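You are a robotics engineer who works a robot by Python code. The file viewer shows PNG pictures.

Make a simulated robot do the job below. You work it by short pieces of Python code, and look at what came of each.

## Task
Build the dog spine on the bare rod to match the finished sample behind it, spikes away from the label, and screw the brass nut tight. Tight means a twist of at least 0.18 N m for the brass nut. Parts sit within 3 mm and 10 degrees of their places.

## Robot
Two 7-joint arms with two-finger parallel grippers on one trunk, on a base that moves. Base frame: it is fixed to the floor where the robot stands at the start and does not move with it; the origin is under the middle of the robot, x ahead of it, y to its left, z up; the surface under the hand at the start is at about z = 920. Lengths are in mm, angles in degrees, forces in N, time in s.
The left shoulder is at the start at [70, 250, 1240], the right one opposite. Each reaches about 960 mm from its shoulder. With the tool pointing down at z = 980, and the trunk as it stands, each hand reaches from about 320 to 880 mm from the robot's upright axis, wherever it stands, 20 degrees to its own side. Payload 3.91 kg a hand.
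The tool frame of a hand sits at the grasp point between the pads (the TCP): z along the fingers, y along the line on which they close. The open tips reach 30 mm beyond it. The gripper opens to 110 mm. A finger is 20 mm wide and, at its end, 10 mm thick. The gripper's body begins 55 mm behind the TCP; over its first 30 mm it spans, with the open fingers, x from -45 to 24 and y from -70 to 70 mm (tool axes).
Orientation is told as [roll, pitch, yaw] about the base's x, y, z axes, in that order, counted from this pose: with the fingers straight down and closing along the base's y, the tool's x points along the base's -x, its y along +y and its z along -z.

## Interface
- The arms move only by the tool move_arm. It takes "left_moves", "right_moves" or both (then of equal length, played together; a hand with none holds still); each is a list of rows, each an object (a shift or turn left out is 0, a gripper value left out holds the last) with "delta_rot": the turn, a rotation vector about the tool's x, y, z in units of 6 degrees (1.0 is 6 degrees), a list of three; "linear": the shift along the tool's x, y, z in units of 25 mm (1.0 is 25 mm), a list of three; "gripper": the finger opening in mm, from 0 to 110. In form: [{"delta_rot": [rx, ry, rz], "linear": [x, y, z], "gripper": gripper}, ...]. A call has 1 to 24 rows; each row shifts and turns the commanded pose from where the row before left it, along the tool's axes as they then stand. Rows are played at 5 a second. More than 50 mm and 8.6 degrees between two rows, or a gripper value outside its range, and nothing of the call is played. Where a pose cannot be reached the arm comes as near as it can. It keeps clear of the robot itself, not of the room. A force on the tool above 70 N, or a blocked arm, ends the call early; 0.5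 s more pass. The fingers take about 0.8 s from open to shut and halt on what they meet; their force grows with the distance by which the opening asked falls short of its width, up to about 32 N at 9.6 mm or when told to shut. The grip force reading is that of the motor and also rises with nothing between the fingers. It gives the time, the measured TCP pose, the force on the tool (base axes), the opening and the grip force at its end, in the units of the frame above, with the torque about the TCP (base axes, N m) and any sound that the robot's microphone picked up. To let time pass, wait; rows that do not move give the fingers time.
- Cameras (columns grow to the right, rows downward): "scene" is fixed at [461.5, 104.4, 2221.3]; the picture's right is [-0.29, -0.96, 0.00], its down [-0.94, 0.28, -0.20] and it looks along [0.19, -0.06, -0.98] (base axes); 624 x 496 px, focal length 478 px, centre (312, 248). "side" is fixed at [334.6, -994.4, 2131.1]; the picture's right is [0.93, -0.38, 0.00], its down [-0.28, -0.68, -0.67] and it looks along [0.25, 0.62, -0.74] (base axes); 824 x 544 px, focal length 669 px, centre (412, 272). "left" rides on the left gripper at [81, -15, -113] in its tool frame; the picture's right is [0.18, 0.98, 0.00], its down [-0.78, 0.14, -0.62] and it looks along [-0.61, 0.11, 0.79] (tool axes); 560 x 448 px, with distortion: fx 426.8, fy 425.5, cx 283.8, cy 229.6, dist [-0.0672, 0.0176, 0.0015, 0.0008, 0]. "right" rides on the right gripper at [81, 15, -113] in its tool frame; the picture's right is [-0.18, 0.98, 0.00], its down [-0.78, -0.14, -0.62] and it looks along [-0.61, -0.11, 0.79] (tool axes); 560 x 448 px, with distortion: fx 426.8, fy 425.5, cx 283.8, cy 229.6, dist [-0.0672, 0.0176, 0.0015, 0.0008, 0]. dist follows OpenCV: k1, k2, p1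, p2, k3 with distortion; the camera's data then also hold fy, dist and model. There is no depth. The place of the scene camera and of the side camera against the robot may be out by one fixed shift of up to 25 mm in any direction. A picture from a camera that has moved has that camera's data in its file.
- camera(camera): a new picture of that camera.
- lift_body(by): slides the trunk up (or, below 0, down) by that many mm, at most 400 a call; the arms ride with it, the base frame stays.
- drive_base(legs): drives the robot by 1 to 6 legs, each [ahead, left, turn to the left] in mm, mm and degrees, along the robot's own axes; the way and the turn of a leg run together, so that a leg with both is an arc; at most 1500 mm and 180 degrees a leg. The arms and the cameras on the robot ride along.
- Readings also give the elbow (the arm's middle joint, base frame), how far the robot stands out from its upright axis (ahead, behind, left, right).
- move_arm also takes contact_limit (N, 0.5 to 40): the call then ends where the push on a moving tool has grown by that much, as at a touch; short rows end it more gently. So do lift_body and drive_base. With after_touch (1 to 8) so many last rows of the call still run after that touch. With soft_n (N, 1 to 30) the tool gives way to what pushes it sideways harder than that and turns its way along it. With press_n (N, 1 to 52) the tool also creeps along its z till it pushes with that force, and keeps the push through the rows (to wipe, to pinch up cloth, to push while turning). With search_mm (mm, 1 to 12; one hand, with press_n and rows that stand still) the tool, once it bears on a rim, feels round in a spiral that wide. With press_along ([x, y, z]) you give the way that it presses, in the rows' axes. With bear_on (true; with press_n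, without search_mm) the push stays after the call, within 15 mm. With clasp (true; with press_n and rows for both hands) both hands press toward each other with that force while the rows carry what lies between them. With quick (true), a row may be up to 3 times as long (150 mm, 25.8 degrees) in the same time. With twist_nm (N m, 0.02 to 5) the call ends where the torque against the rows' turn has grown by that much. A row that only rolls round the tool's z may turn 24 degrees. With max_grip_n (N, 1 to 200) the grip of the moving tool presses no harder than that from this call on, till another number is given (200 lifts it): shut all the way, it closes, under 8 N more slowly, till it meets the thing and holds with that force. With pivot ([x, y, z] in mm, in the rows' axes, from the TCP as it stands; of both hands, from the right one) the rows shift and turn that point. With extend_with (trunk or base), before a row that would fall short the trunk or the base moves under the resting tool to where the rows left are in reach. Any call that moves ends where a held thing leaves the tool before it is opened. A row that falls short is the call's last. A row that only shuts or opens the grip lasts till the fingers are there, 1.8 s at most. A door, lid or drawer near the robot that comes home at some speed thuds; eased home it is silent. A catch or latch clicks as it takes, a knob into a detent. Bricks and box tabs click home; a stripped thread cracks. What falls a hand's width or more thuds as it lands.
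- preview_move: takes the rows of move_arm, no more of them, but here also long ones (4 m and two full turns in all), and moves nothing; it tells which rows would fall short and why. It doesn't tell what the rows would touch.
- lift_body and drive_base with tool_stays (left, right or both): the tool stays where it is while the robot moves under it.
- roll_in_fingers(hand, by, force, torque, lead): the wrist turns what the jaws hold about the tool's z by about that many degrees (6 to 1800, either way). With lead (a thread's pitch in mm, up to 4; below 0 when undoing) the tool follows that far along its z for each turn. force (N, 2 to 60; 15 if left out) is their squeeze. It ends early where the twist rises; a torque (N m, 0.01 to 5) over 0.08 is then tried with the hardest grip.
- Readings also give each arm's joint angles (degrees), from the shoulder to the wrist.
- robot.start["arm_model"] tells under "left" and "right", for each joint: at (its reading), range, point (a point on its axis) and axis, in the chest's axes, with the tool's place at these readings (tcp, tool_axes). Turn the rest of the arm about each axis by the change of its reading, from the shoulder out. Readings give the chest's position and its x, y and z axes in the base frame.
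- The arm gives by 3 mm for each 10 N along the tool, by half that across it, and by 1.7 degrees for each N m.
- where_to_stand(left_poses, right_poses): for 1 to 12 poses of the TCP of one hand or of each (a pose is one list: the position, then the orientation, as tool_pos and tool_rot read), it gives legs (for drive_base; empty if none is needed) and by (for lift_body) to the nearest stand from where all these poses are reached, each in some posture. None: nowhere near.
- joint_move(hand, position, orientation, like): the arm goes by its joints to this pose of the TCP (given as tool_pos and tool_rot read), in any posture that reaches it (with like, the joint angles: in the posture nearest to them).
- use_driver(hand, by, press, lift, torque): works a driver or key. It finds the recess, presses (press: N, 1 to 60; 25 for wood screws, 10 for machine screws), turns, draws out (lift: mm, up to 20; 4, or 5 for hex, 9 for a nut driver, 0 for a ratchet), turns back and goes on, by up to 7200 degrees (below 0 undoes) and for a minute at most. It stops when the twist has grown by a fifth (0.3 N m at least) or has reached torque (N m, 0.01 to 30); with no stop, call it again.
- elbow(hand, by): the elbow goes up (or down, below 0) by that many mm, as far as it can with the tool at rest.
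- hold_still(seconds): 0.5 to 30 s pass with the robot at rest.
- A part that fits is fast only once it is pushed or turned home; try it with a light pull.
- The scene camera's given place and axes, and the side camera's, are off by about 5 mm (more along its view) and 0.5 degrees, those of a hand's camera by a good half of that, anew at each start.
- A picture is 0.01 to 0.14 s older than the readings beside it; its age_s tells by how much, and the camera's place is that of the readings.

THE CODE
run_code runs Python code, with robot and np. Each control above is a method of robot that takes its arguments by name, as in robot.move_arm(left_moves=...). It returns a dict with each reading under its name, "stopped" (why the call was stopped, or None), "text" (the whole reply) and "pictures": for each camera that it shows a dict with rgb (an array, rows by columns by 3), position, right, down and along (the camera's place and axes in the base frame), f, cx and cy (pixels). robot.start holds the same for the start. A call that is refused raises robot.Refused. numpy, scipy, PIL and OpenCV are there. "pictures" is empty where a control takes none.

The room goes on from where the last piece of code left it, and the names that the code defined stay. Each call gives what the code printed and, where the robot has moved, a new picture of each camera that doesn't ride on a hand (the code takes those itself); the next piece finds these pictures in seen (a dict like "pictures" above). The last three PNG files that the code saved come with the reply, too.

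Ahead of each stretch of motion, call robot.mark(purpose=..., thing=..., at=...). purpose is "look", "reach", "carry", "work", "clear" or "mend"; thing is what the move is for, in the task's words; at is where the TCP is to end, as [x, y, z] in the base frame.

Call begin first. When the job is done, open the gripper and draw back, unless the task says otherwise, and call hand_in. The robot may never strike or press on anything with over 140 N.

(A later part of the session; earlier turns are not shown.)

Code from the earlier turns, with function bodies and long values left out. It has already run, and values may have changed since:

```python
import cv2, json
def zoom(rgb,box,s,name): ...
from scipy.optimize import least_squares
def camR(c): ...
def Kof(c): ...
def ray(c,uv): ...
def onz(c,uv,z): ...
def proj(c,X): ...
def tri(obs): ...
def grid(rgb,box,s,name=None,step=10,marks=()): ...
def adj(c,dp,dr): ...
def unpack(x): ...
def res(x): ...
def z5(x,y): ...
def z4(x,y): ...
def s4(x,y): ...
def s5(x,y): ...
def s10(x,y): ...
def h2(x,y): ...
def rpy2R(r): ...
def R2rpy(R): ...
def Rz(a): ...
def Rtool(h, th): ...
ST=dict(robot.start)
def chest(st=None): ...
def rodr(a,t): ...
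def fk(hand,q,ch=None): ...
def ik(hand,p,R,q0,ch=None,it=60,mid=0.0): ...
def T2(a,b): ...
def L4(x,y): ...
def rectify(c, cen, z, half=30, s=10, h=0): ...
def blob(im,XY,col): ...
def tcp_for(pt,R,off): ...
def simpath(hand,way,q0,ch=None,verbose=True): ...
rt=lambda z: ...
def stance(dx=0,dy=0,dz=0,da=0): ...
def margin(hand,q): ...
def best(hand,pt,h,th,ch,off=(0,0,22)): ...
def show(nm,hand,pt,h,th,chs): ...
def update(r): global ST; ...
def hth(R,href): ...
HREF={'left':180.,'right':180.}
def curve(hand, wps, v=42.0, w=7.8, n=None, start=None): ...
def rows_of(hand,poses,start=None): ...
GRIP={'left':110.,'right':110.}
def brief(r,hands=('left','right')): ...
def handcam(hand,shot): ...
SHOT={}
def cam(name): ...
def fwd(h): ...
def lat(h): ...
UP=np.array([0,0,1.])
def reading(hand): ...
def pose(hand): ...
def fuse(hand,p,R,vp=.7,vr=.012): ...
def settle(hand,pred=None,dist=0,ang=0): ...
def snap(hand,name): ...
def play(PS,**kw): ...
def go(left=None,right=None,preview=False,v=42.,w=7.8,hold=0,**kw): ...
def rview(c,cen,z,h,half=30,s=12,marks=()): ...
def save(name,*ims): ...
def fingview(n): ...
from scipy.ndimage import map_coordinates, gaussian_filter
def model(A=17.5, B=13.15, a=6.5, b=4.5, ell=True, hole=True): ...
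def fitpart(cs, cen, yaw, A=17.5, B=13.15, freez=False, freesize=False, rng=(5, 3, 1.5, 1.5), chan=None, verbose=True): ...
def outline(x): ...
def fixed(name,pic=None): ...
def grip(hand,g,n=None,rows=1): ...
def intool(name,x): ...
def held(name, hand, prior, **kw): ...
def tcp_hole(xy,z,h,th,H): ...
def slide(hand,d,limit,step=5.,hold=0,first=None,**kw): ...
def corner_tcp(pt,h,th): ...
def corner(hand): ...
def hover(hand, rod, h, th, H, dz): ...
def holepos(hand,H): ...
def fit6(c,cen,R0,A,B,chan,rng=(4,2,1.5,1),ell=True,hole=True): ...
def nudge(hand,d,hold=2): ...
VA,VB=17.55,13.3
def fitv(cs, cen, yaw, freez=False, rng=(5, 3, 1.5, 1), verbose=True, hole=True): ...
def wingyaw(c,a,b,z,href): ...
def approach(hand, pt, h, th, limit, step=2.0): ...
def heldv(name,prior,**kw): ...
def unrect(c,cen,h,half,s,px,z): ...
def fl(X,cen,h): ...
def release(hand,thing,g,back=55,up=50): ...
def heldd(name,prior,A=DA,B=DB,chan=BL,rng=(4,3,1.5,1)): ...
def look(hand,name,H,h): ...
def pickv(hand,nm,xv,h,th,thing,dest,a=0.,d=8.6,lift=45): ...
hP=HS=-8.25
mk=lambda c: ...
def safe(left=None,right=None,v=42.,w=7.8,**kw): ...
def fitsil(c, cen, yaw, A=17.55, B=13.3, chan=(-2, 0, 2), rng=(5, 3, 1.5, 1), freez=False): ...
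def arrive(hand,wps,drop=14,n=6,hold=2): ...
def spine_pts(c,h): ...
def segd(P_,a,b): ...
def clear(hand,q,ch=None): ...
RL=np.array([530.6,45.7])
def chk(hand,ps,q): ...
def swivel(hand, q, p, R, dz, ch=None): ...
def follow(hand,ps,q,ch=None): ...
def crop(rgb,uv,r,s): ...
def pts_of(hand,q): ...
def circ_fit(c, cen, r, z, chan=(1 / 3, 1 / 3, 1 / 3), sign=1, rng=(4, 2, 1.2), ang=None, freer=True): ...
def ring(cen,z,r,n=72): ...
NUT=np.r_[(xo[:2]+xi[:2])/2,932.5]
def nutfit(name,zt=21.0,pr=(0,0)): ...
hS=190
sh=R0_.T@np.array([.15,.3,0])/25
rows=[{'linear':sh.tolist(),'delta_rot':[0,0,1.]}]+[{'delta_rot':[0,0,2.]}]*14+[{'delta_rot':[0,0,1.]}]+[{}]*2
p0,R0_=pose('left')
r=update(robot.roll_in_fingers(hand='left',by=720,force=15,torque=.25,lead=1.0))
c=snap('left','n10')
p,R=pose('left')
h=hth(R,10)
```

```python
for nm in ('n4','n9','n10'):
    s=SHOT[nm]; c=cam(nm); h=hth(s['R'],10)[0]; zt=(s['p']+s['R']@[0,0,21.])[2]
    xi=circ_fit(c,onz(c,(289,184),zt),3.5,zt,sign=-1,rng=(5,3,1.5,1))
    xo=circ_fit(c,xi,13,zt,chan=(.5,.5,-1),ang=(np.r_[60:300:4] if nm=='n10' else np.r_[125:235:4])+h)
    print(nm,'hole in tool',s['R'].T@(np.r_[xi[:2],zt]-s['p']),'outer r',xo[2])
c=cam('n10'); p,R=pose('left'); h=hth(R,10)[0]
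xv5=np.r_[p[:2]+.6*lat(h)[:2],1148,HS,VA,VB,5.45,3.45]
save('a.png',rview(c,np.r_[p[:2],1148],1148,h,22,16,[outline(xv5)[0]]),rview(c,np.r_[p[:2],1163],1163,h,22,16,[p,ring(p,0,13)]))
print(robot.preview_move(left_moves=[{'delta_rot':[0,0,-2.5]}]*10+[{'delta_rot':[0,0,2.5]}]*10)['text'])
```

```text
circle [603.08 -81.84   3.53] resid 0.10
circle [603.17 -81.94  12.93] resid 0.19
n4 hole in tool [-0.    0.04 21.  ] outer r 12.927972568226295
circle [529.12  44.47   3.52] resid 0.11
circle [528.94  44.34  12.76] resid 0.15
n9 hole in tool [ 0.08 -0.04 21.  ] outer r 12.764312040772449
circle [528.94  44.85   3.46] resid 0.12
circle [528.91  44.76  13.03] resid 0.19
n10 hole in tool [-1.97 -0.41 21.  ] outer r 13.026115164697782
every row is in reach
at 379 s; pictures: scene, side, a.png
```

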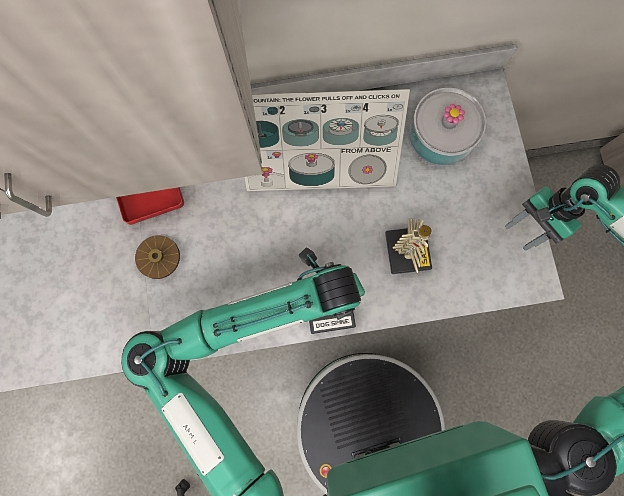

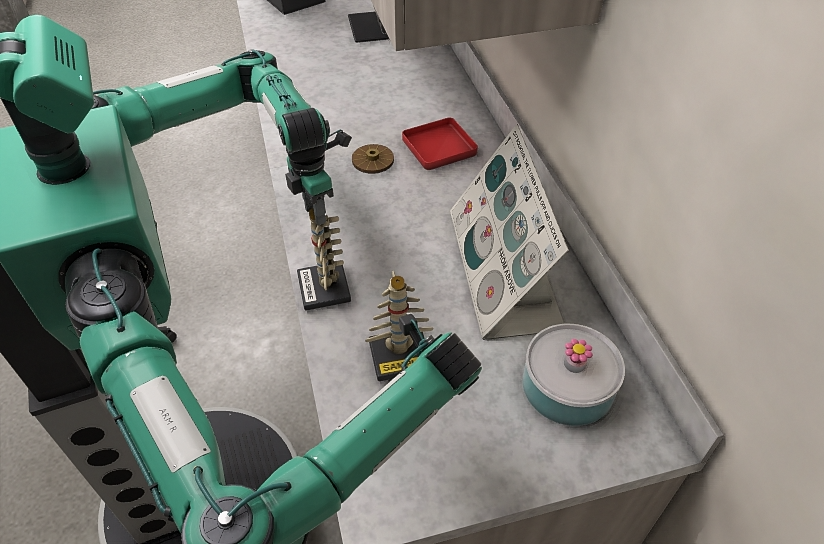

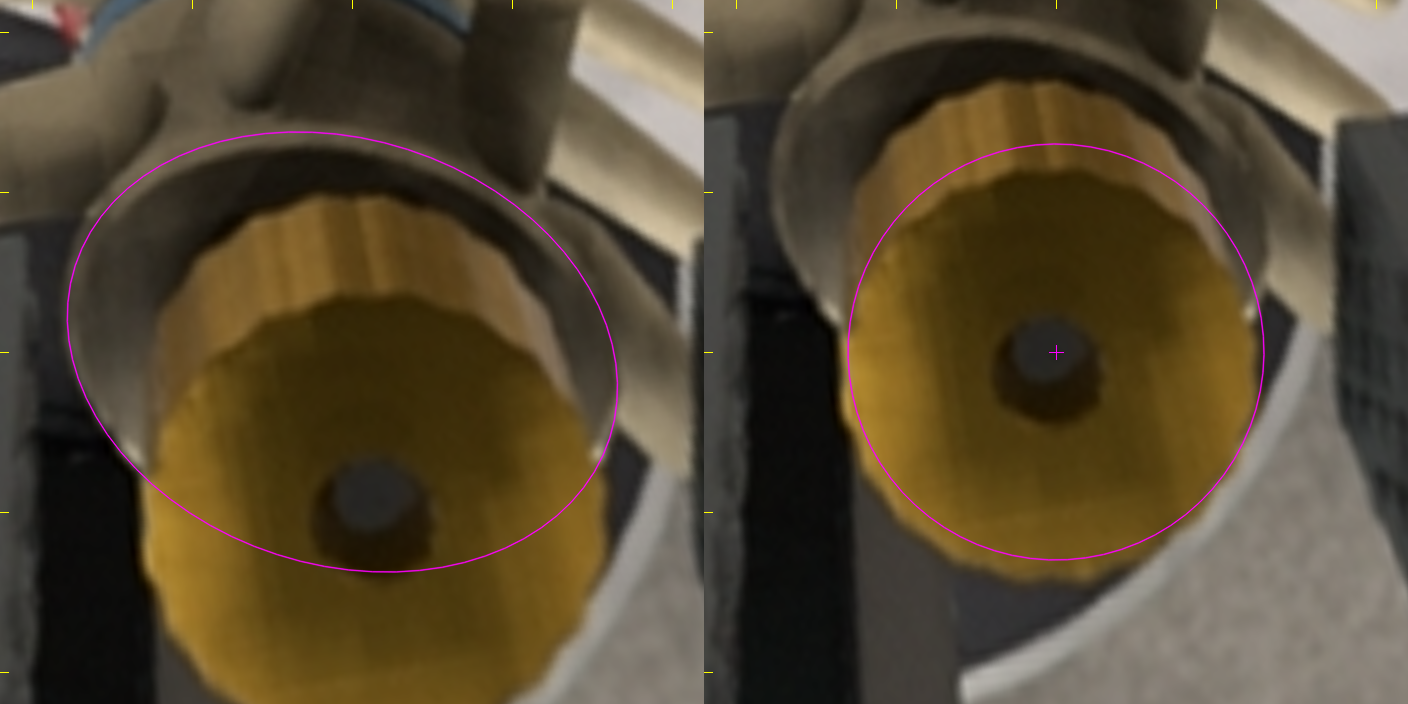

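```python
p0,R0_=pose('left'); h=hth(R0_,10)[0]
nudge('left',-1.5*fwd(h)+.45*lat(h)+.5*UP,hold=0)
r=update(robot.roll_in_fingers(hand='left',by=1050,force=15,torque=.25,lead=1.0)); print(r['text'])
settle('left',None,2,180)
c=snap('left','n11'); p,R=pose('left'); h=hth(R,10); print(p,h)
save('a.png',rview(c,np.r_[p[:2],1146],1146,h[0],22,16,[p]),rview(c,np.r_[p[:2],p[2]-21],p[2]-21,h[0],22,16,[p,ring(p,0,13)])); save('b.png',c['rgb'])
```

```text
left reading-plan [-0.36  1.74  0.02] [ 0.12 -0.08  0.  ]
left [ 529.24   45.55 1183.39] h,th [9.6  0.15] roll -0.05 F [0.4, -0.4, -1.0] T [-0.01, -0.01, 0.01] gap 38.5 0.0 q [  82.   26.  -76.  118.   88. -102.  -80.] elb [ 511.  412. 1300.]
   left joints allow a turn about the tool's z of: [90.0, -250.0]
t: 443.6
left_tool_pos: [531.3, 46.0, 1182.0]
left_tool_rot: [0.0, 0.4, -81.1]
left_ft_force: [0.7, 0.9, 0.2]
left_mean force: [0.23, -0.15, 0.03]
left_wrist_torque: [-0.03, 0.0, 0.0]
left_finger_gap: 39.2
left_grip_force: 0.1
left_joint angles: [73.8, 23.4, -67.0, 117.7, 83.8, -111.4, 8.9]
left_elbow: [504.6, 392.8, 1240.7]
right_tool_pos: [557.7, -427.2, 1139.9]
right_tool_rot: [0.1, 25.3, -70.1]
right_ft_force: [0.0, 0.7, -0.4]
right_mean force: [-0.01, 0.01, -0.18]
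right_wrist_torque: [0.02, 0.0, 0.01]
right_finger_gap: 52.0
right_grip_force: 0.0
right_joint angles: [85.8, 79.7, -88.9, 104.7, -66.3, 85.2, -86.5]
right_elbow: [239.5, -642.7, 1334.1]
trunk travel left (down, up): [-774.0, 166.0]
robot x, y, heading: [74.8, -4.9, 0.2]
stands out: [565.0, 290.0, 466.0, 711.0]
chest position: [80.0, -2.5, 1339.2]
chest axes: [[1.0, 0.0009, -0.0034], [-0.0009, 1.0, 0.0015], [0.0034, -0.0015, 1.0]]
fingers rolled: 810.0
strokes: 7
stopped: the twist at the wrist rose to the torque asked for
[ 531.11   45.19 1182.62] (np.float64(98.89999999999998), np.float64(0.4))
at 444 s; pictures: scene, side, a.png, b.png
```

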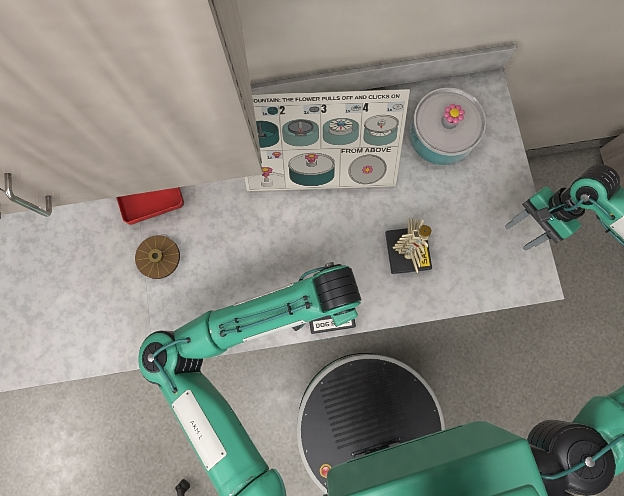

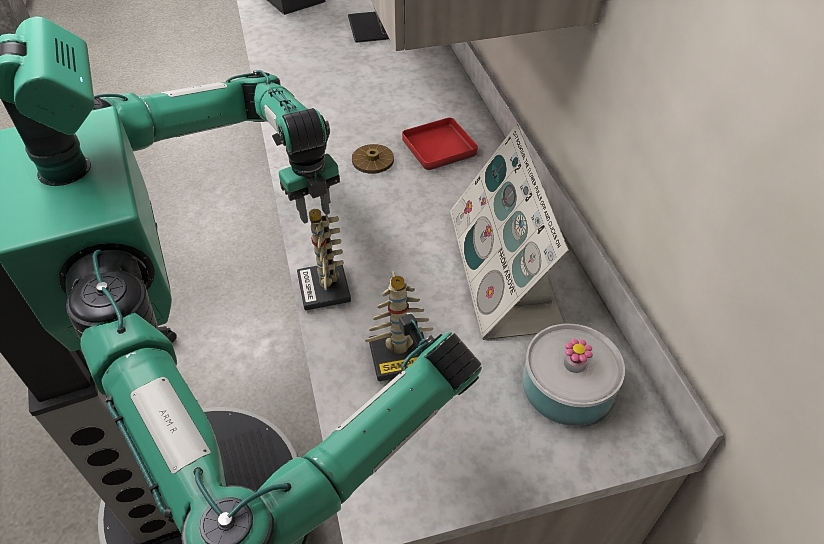

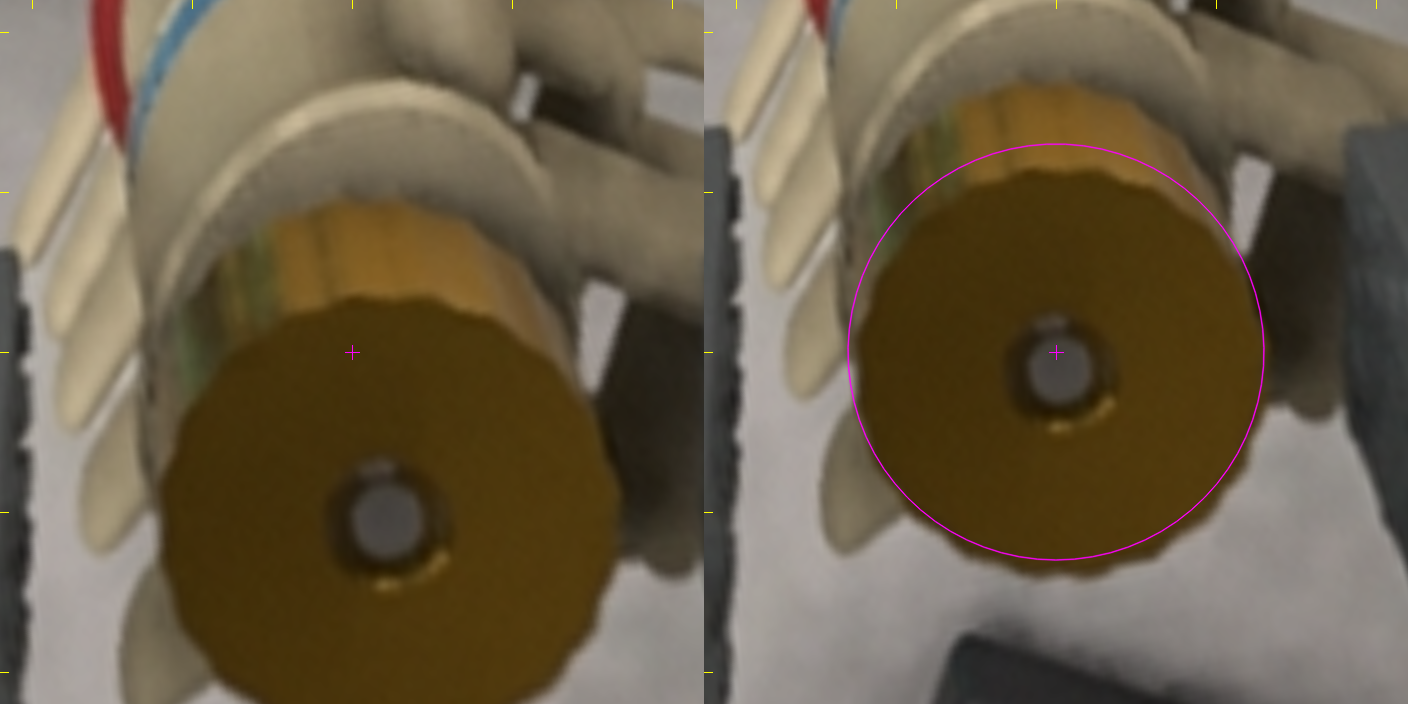

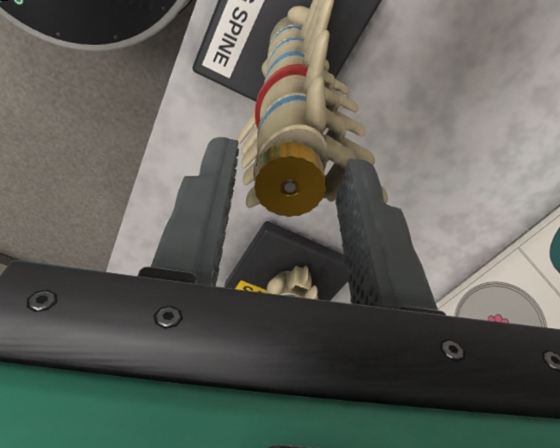

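```python
ql=np.array(ST['left_joint angles']); pp,RR,pts,ax=fk('left',ql); camc=pp+RR@[81,-15,-113.]
print('camera to forearm axis',segd(camc[None],pts[4],pts[5]),np.round(pts[3:6]),np.round(camc))
r=update(robot.elbow(hand='left',by=230)); brief(r,['left'])
ql=np.array(ST['left_joint angles']); pp,RR,pts,ax=fk('left',ql); camc=pp+RR@[81,-15,-113.]; print('camera to forearm axis',segd(camc[None],pts[4],pts[5]))
settle('left',None,2,30)
c=snap('left','n12'); p,R=pose('left'); h=hth(R,100); print(p,h); HREF['left']=h[0]
zt=p[2]-22; xi=circ_fit(c,onz(c,(289,187),zt),13,zt,chan=(.5,.5,-1),ang=np.r_[75:285:4]+h[0]); print('nut in tool',R.T@(np.r_[xi[:2],zt]-p))
save('a.png',rview(c,np.r_[p[:2],1146],1146,h[0],22,16,[p]),rview(c,np.r_[p[:2],zt],zt,h[0],22,16,[p,ring(xi,0,xi[2])])); save('b.png',c['rgb'])
```

```text
camera to forearm axis 51.30484047637133 [[ 507.  389. 1244.]
 [ 526.  278. 1284.]
 [ 526.   43. 1374.]] [ 499.  121. 1298.]
left [ 531.11   45.19 1182.62] h,th [98.9  0.4] roll 0.00 F [0.6, -0.4, 0.2] T [0.03, -0.03, -0.02] gap 39.2 0.1 q [ 113.   25. -109.  118.  105.  -73.    6.] elb [ 488.  402. 1478.]
camera to forearm axis 99.34960643549562
[ 530.25   45.14 1181.6 ] (np.float64(98.89999999999998), np.float64(0.5))
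circle [531.06  44.18  12.83] resid 0.19
nut in tool [-1.26  0.65 21.99]
at 445 s; pictures: scene, side, a.png, b.png
```

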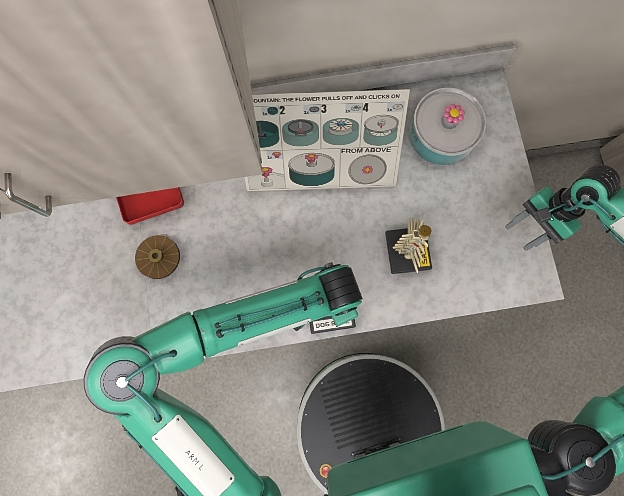

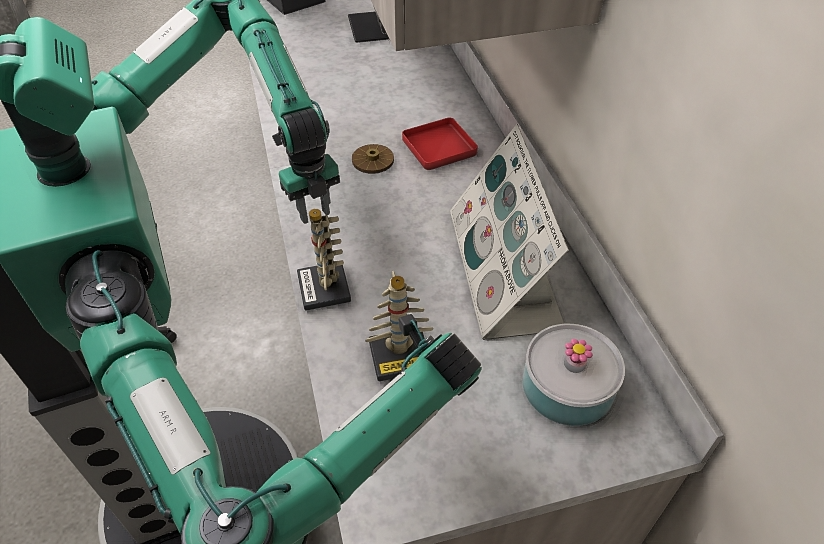

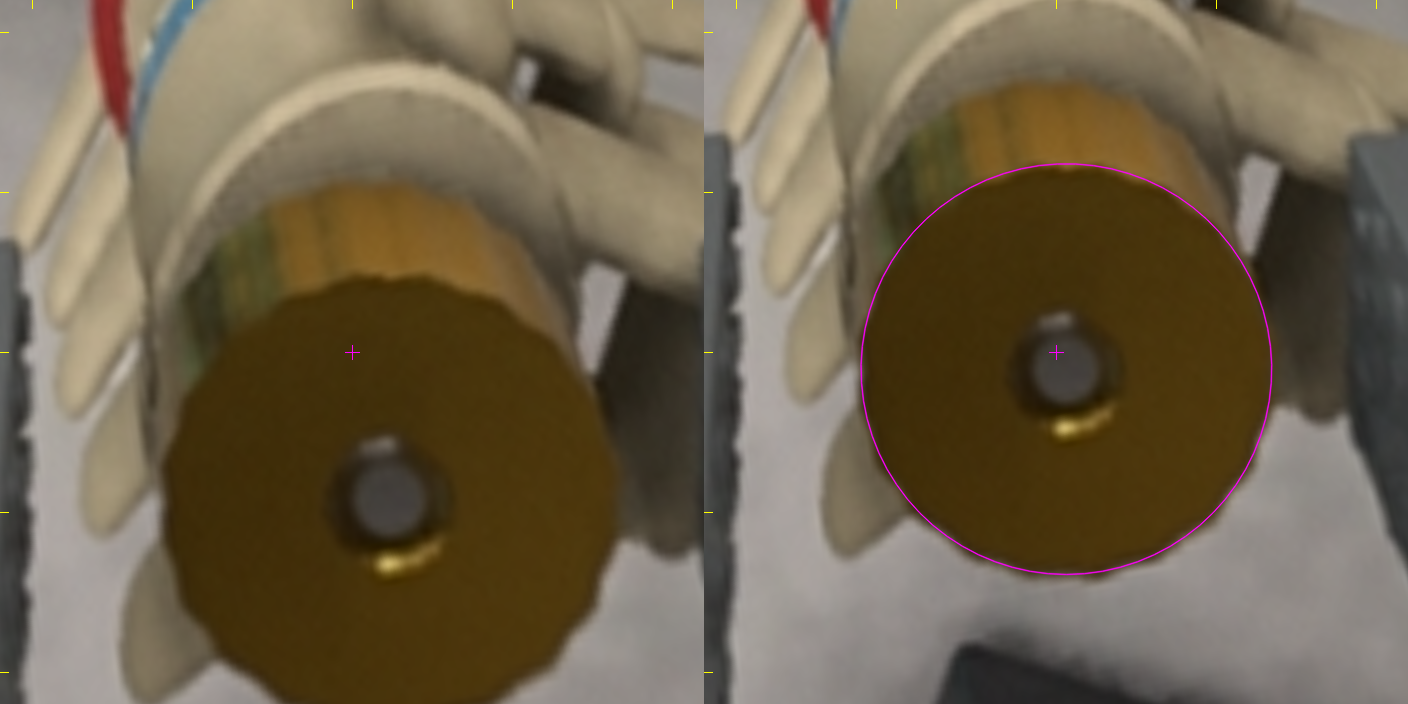

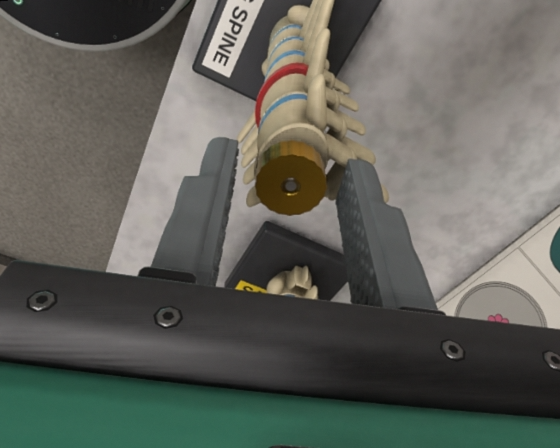

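```python
h=hth(R,100)[0]
d=R.T@(-.6*fwd(h)-.55*lat(h)-1.3*UP)/25
r=update(robot.move_arm(left_moves=[{'linear':d.tolist()},{'gripper':0.},{},{}],max_grip_n=22)); GRIP['left']=0.
print(r['left_tool_pos'],r['left_tool_rot'],r.get('left_mean force'),r['left_wrist_torque'],r['left_finger_gap'],r['left_grip_force'])
c0=snap('left','n13')
r=update(robot.move_arm(left_moves=[{'delta_rot':[0,0,1/6]}]*14,twist_nm=.2)); print(r['stopped']); print(r['left_tool_pos'],r['left_tool_rot'],r['left_ft_force'],r['left_wrist_torque'],r['left_finger_gap'],r['left_grip_force'])
print([l for l in r['text'].split('\n') if 'sound' in l or 'hear' in l or 'stop' in l])
settle('left',None,2,14); c=snap('left','n14')
save('a.png',crop(c0['rgb'],(289,170),70,5),crop(c['rgb'],(289,170),70,5))
```

```text
[531.6, 44.3, 1180.7] [0.1, 0.5, -81.2] [-2.12, -0.14, 0.43] [-0.04, -0.07, -0.04] 24.7 19.4
stopped in row 3 (left hand): the torque grew by the amount asked; the commanded pose is now the measured one
[531.6, 44.2, 1180.7] [-0.2, 0.6, -82.4] [-1.9, 0.5, -0.3] [0.01, 0.04, -0.1] 24.7 19.4
['stopped in row 3 (left hand): the torque grew by the amount asked; the commanded pose is now the measured one']
at 448 s; pictures: scene, side, a.png
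```

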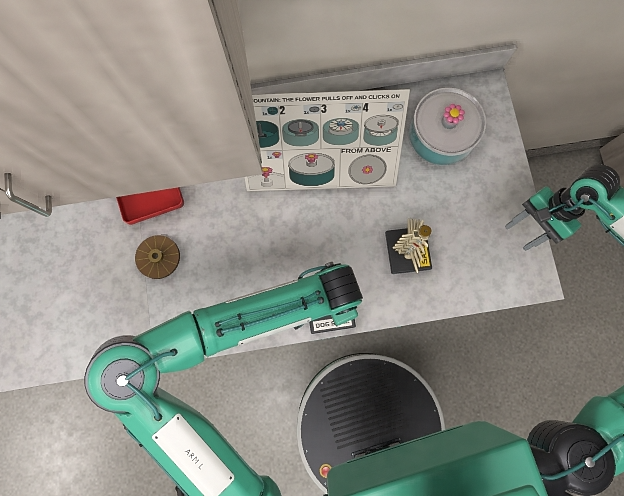

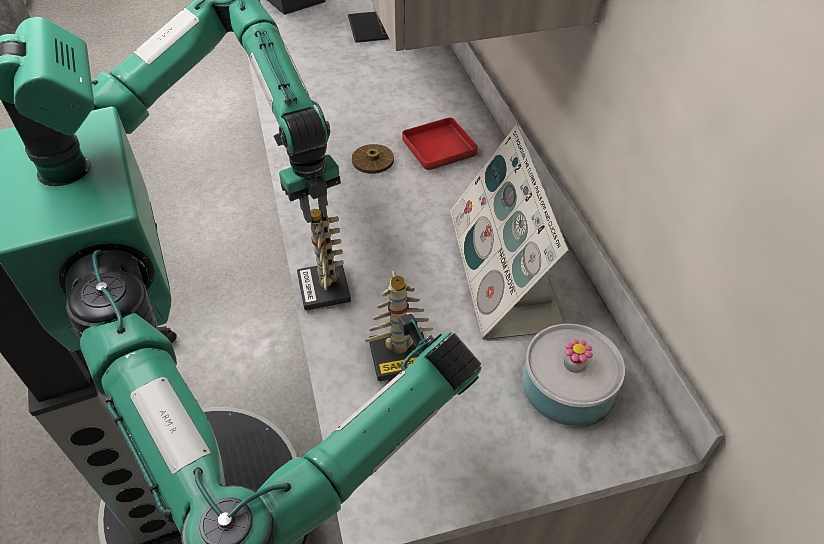

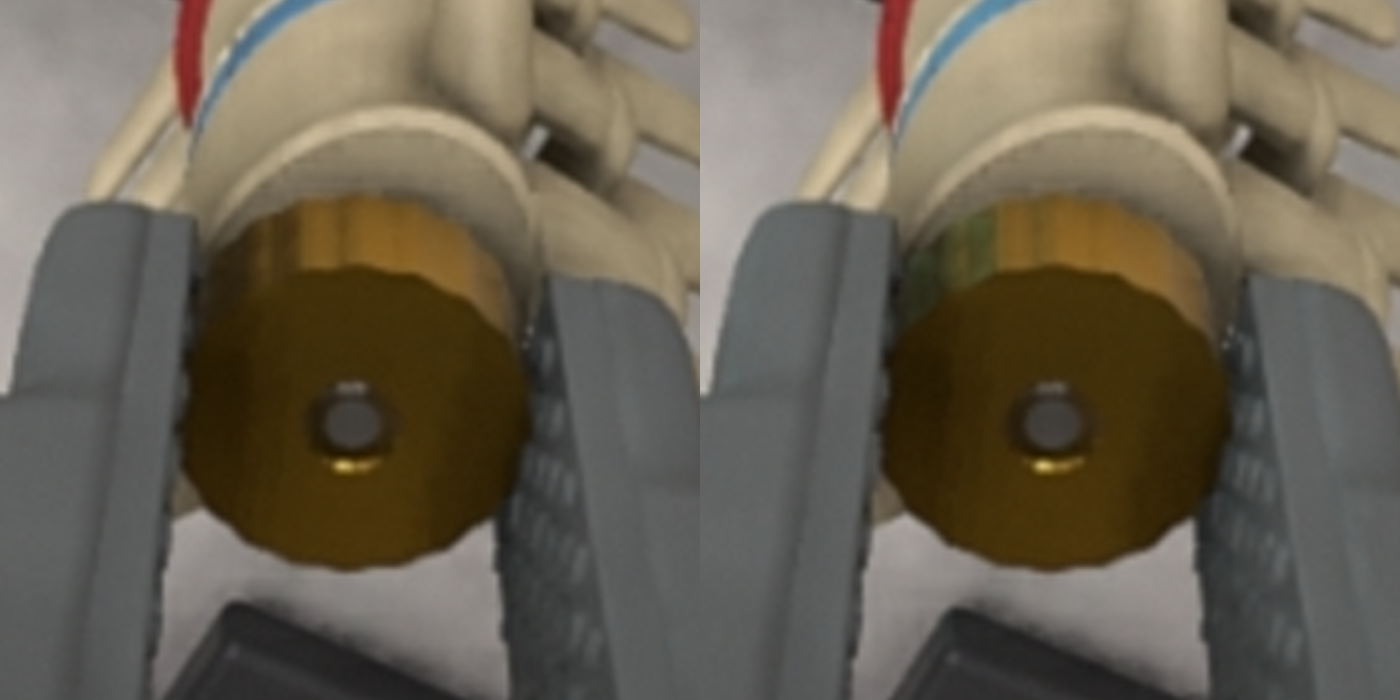

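```python
obs=[]
for nm in ['bn1','v2g','v2h','bn2','bn3','bn4','bn5','v3g','rd6','v4f','bn10','n1','n2','n3']:
    c=cam(nm); uv=proj(c,NUT[None])[0]; g=c['rgb'].astype(float); 
    dist=np.linalg.norm(NUT-c['position']); rad=426*13/dist
    x0,y0=int(uv[0]),int(uv[1]); k=int(rad*.6)+1
    if y0-k<0: continue
    sub=gaussian_filter(g[...,0],.5)[y0-k:y0+k+1,x0-k:x0+k+1]; top=np.percentile(sub,70); w=np.clip((top-sub)/(top-sub.min())-.45,0,.15)
    yy,xx=np.mgrid[y0-k:y0+k+1,x0-k:x0+k+1]; w*=np.hypot(xx-uv[0],yy-uv[1])<rad*.55
    u=np.array([(w*xx).sum(),(w*yy).sum()])/w.sum()
    try:
        P=onz(c,u,933.); xi=circ_fit(c,P,3.5,933.,sign=-1,rng=(2,1.2,1)); u=proj(c,np.r_[xi[:2],933.][None])[0]
    except Exception as e: print(e)
    obs.append((nm,c,u,dist))
def res(X,sel): return np.concatenate([(proj(c,X[None])[0]-u)*d/426/(.6+d*.003) for nm,c,u,d in sel])
for lab,sel in (('all',obs),('left',[o for o in obs if SHOT[o[0]]['hand']=='left']),('right',[o for o in obs if SHOT[o[0]]['hand']=='right'])):
    s=least_squares(lambda X:res(X,sel),NUT); cov=np.linalg.inv(s.jac.T@s.jac); print(lab,s.x,'sd',np.sqrt(np.diag(cov)),np.round(s.fun,1))
```

```text
circle [606.09 -83.17   3.35] resid 0.10
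circle [605.9  -84.48   3.33] resid 0.16
circle [604.39 -84.36   3.35] resid 0.11
circle [604.5  -83.41   3.39] resid 0.11
circle [604.02 -83.11   3.45] resid 0.29
circle [604.45 -82.74   3.5 ] resid 0.18
circle [605.33 -82.32   3.45] resid 0.20
circle [604.36 -80.97   3.29] resid 0.20
circle [603.88 -80.88   3.29] resid 0.18
circle [607.51 -84.41   3.26] resid 0.17
circle [605.36 -82.52   3.33] resid 0.09
circle [605.37 -83.62   3.44] resid 0.10
circle [604.6  -82.59   3.52] resid 0.10
circle [604.81 -83.62   3.52] resid 0.03
all [604.91 -82.93 932.8 ] sd [0.36 0.34 0.8 ] [ 0.1  1.  -1.   0.6 -1.  -0.4 -0.4 -0.2 -0.3 -0.7  0.1 -0.4  0.6  0.3  1.2 -0.8  1.2 -1.1 -1.   1.5  0.3  0.2 -0.4  0.5  0.2 -0.4 -0.6  0. ]
left [605.49 -83.61 934.39] sd [0.59 0.54 1.2 ] [-0.2  0.1  0.  -1.1 -0.2  1.1 -0.   0.2  0.5 -0.4 -0.2  0.2]
right [605.62 -82.35 930.33] sd [0.74 0.45 1.73] [ 0.2  1.2 -0.3  0.  -0.4 -0.5  0.  -0.1  0.5  0.4  0.2 -0.5  0.2 -0.9 -0.6  0.4]
at 448 s; pictures: none, as the robot has not moved
```

```python
pic=robot.camera(camera='side')['pictures']['side']; cs=fixed('side',pic)
def sideview(c,xy,z0=1040,z1=1185,half=60,s=5):
    d=np.r_[np.array(xy)-c['position'][:2],0]; d/=np.linalg.norm(d); e=np.array([d[1],-d[0],0])
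    u,v=np.meshgrid(np.arange(-half,half,1/s),np.arange(z1,z0,-1/s)); X=np.r_[xy,0]+u[...,None]*e+v[...,None]*UP
    uv=proj(c,X.reshape(-1,3)).reshape(u.shape+(2,)).astype(np.float32); im=cv2.remap(c['rgb'],uv[...,0],uv[...,1],cv2.INTER_CUBIC)
    for z in range(int(z0//10+1)*10,int(z1),10):
        y=int((z1-z)*s); cv2.line(im,(0,y),(12,y),(255,0,0),1); cv2.putText(im,str(z),(14,y+4),0,.35,(255,0,0))
    return im
save('a.png',sideview(cs,[530.8,45.5]),sideview(cs,[620.,-203.]))
```

```text
at 448 s; pictures: a.png
```

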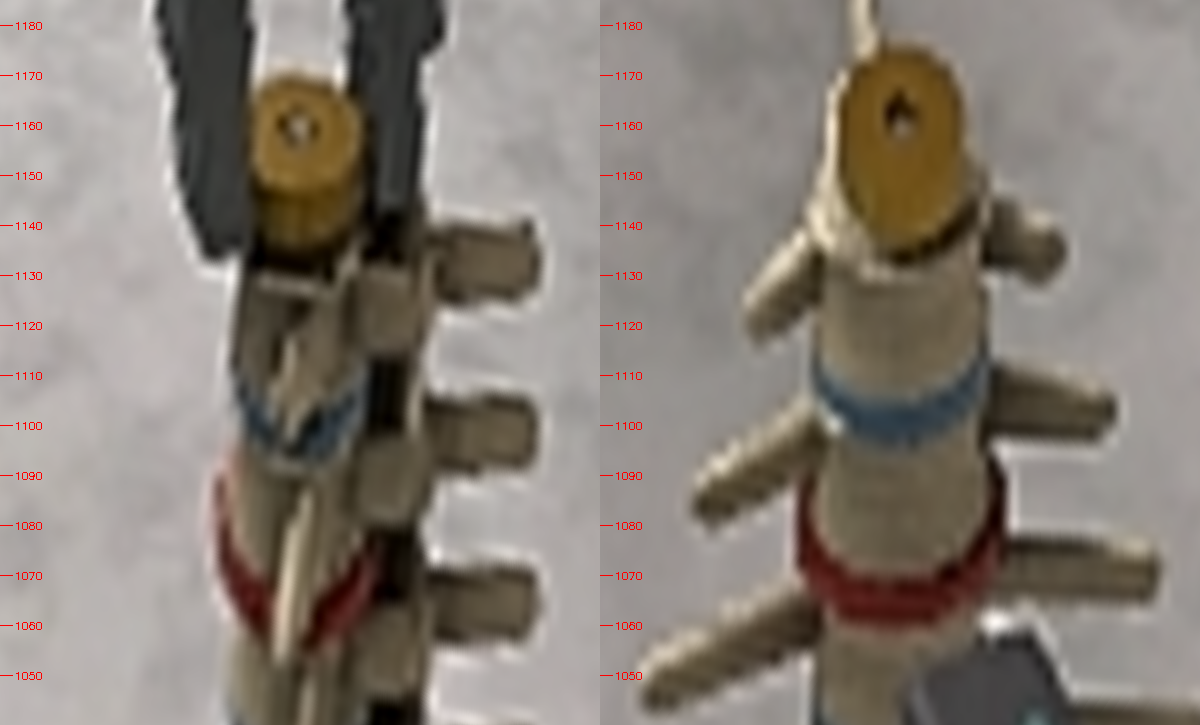

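```python
r=update(robot.move_arm(left_moves=[{'delta_rot':[0,0,.5/6]}]*5+[{}]*2,twist_nm=.42)); print(r['stopped']); print(r['left_tool_pos'],r['left_tool_rot'],r['left_ft_force'],'T',r['left_wrist_torque'],r['left_finger_gap'],r['left_grip_force'])
print([l for l in r['text'].split('\n') if 'sound' in l or 'hear' in l or 'stop' in l])
settle('left',None,1,3); c1=snap('left','n15')
save('a.png',crop(c['rgb'],(289,170),70,5) if False else crop(SHOT['n14']['rgb'],(289,170),70,5),crop(c1['rgb'],(289,170),70,5))
```

```text
None
[531.6, 44.1, 1180.7] [-0.1, 0.7, -84.1] [-2.5, -0.4, -0.5] T [-0.07, 0.08, 0.14] 24.7 19.2
[]
at 450 s; pictures: scene, side, a.png
```

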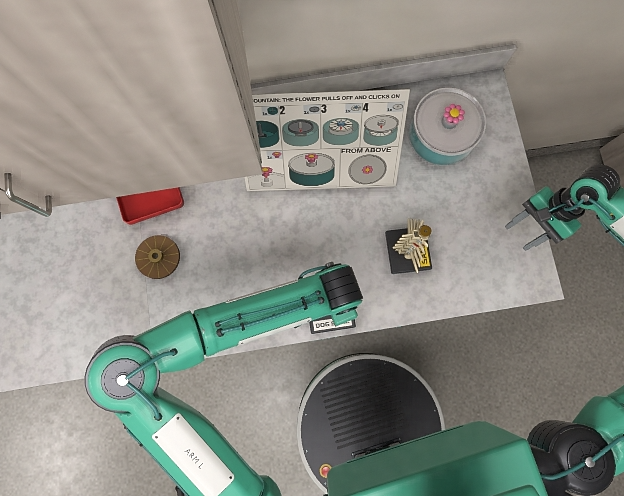

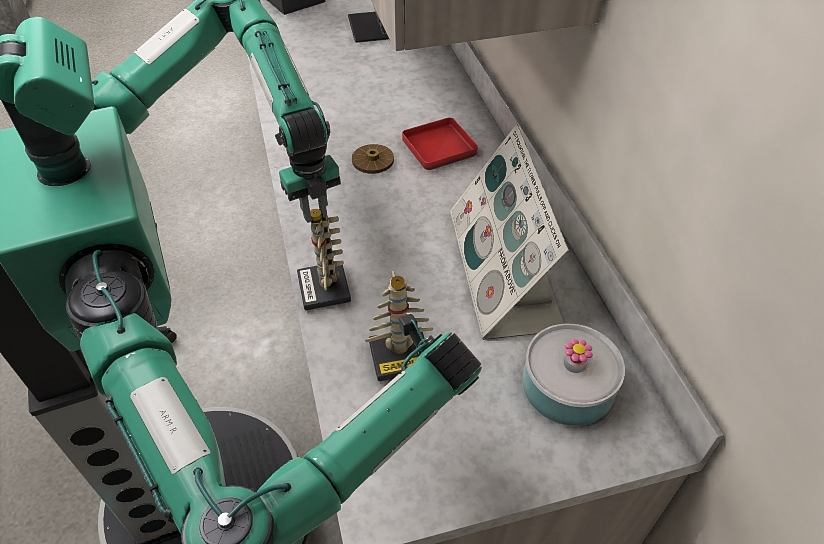

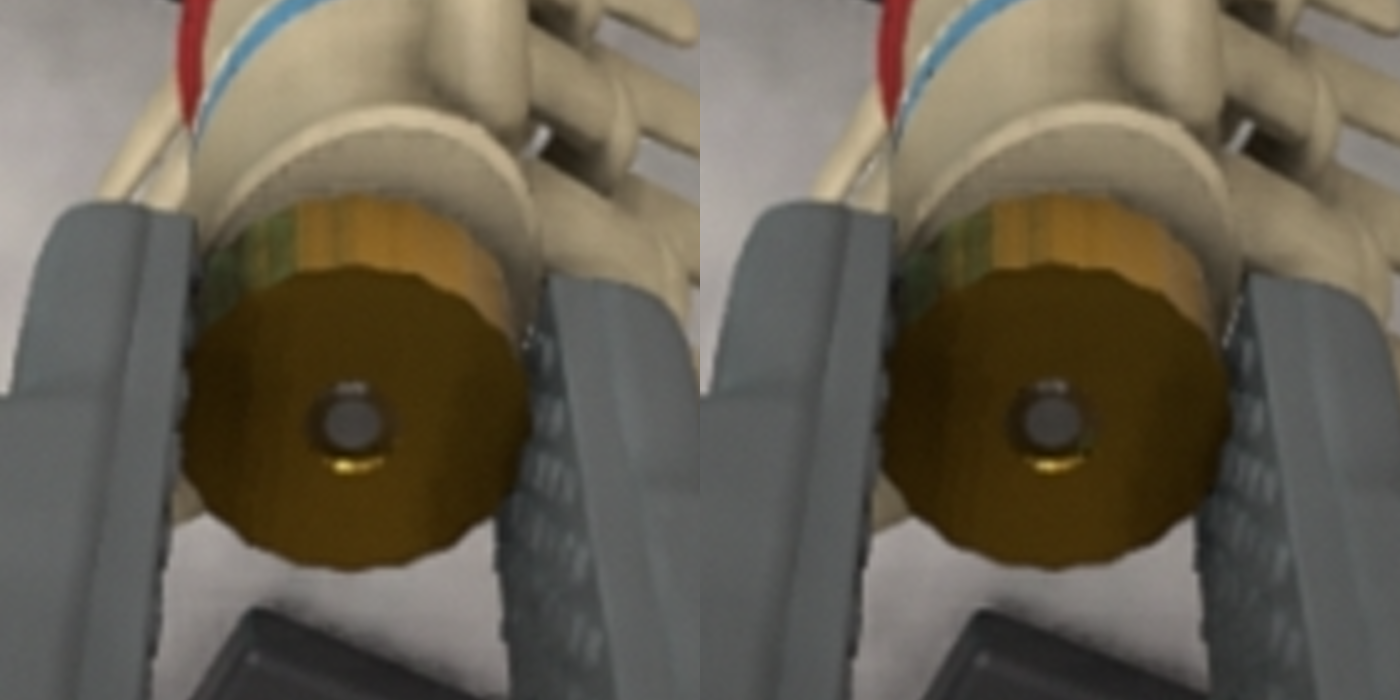

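```python
r=update(robot.move_arm(left_moves=[{'gripper':0.},{},{}],max_grip_n=200)); T0=r['left_wrist_torque'][2]; print(r['left_tool_rot'],'T',r['left_wrist_torque'],r['left_finger_gap'],r['left_grip_force'],r.get('left_mean force'))
T0=(T0+.14)/2
r=update(robot.move_arm(left_moves=[{'delta_rot':[0,0,.8/6]}]*24,twist_nm=float(.27-T0))); print(r['stopped']); print(r['left_tool_pos'],r['left_tool_rot'],r['left_ft_force'],'T',r['left_wrist_torque'],r['left_finger_gap'],r['left_grip_force'])
print([l for l in r['text'].split('\n') if 'sound' in l or 'hear' in l or 'stop' in l])
settle('left',None,1,10); c2=snap('left','n16')
save('a.png',crop(c1['rgb'],(289,170),70,5),crop(c2['rgb'],(289,170),70,5))
```

```text
[-0.1, 0.7, -84.3] T [0.01, -0.08, 0.09] 24.5 31.3 [-2.67, -0.18, -0.19]
stopped in row 3 (left hand): the torque grew by the amount asked; the commanded pose is now the measured one
[531.5, 44.0, 1180.7] [-0.1, 0.8, -85.7] [-2.7, 0.6, -0.5] T [0.03, -0.06, 0.02] 24.5 31.0
['stopped in row 3 (left hand): the torque grew by the amount asked; the commanded pose is now the measured one']
at 452 s; pictures: scene, side, a.png
```

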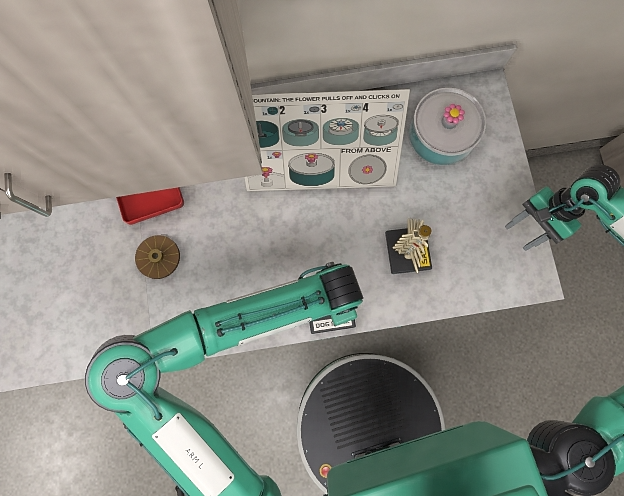

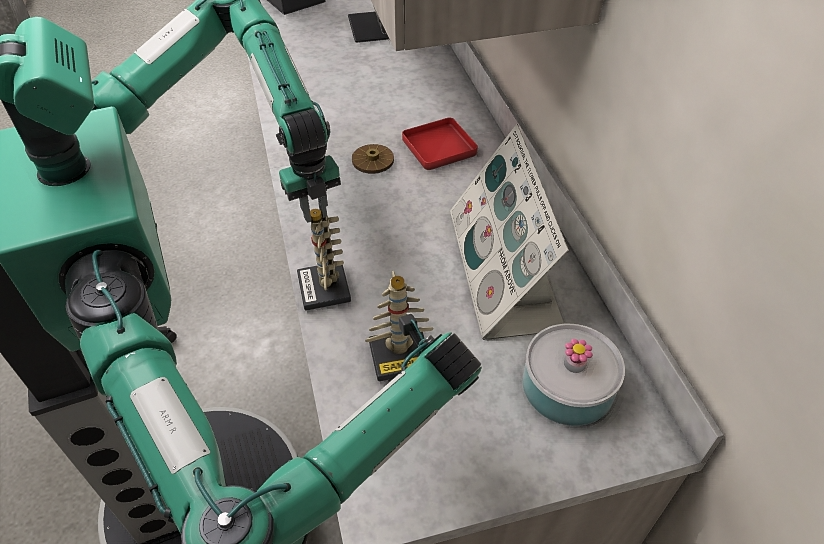

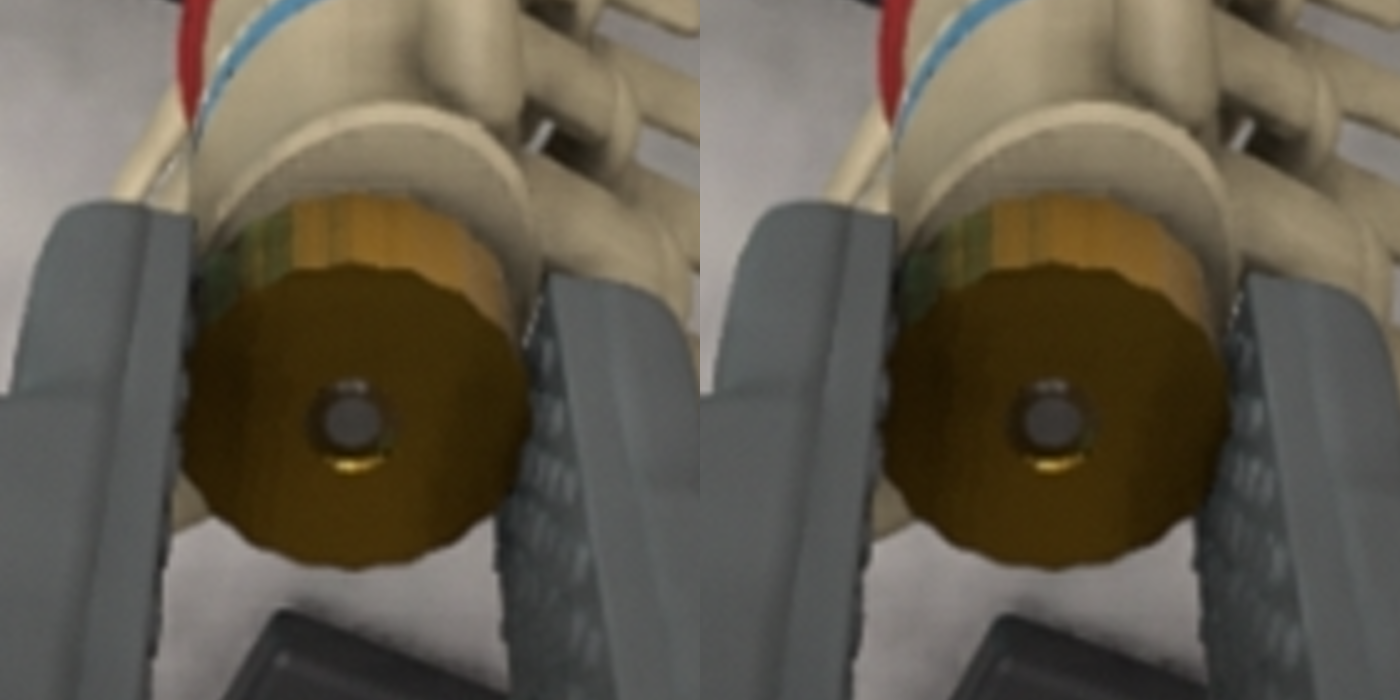

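```python
ims=[]
for nm in ('n12','n14','n16'):
    c=cam(nm); ims.append(rview(c,np.array([535,20,938.]),938,90,90,3.6))
save('a.png',*ims)
ims=[]
for nm in ('n12','n14','n16'):
    c=cam(nm); ims.append(rview(c,np.array([540,48,1130.]),1130,90,50,6.5))
save('b.png',*ims)
for nm in ('n11','n12','n13','n14','n15','n16'): print(nm,hth(SHOT[nm]['R'],90))
```

```text
n11 (np.float64(98.89999999999998), np.float64(0.4))
n12 (np.float64(98.89999999999998), np.float64(0.5))
n13 (np.float64(98.89999999999998), np.float64(0.5))
n14 (np.float64(97.60209436532875), np.float64(0.6000073099421546))
n15 (np.float64(95.90122170132383), np.float64(0.700002131954975))
n16 (np.float64(94.30139621945136), np.float64(0.8000024363900864))
at 452 s; pictures: a.png, b.png
```

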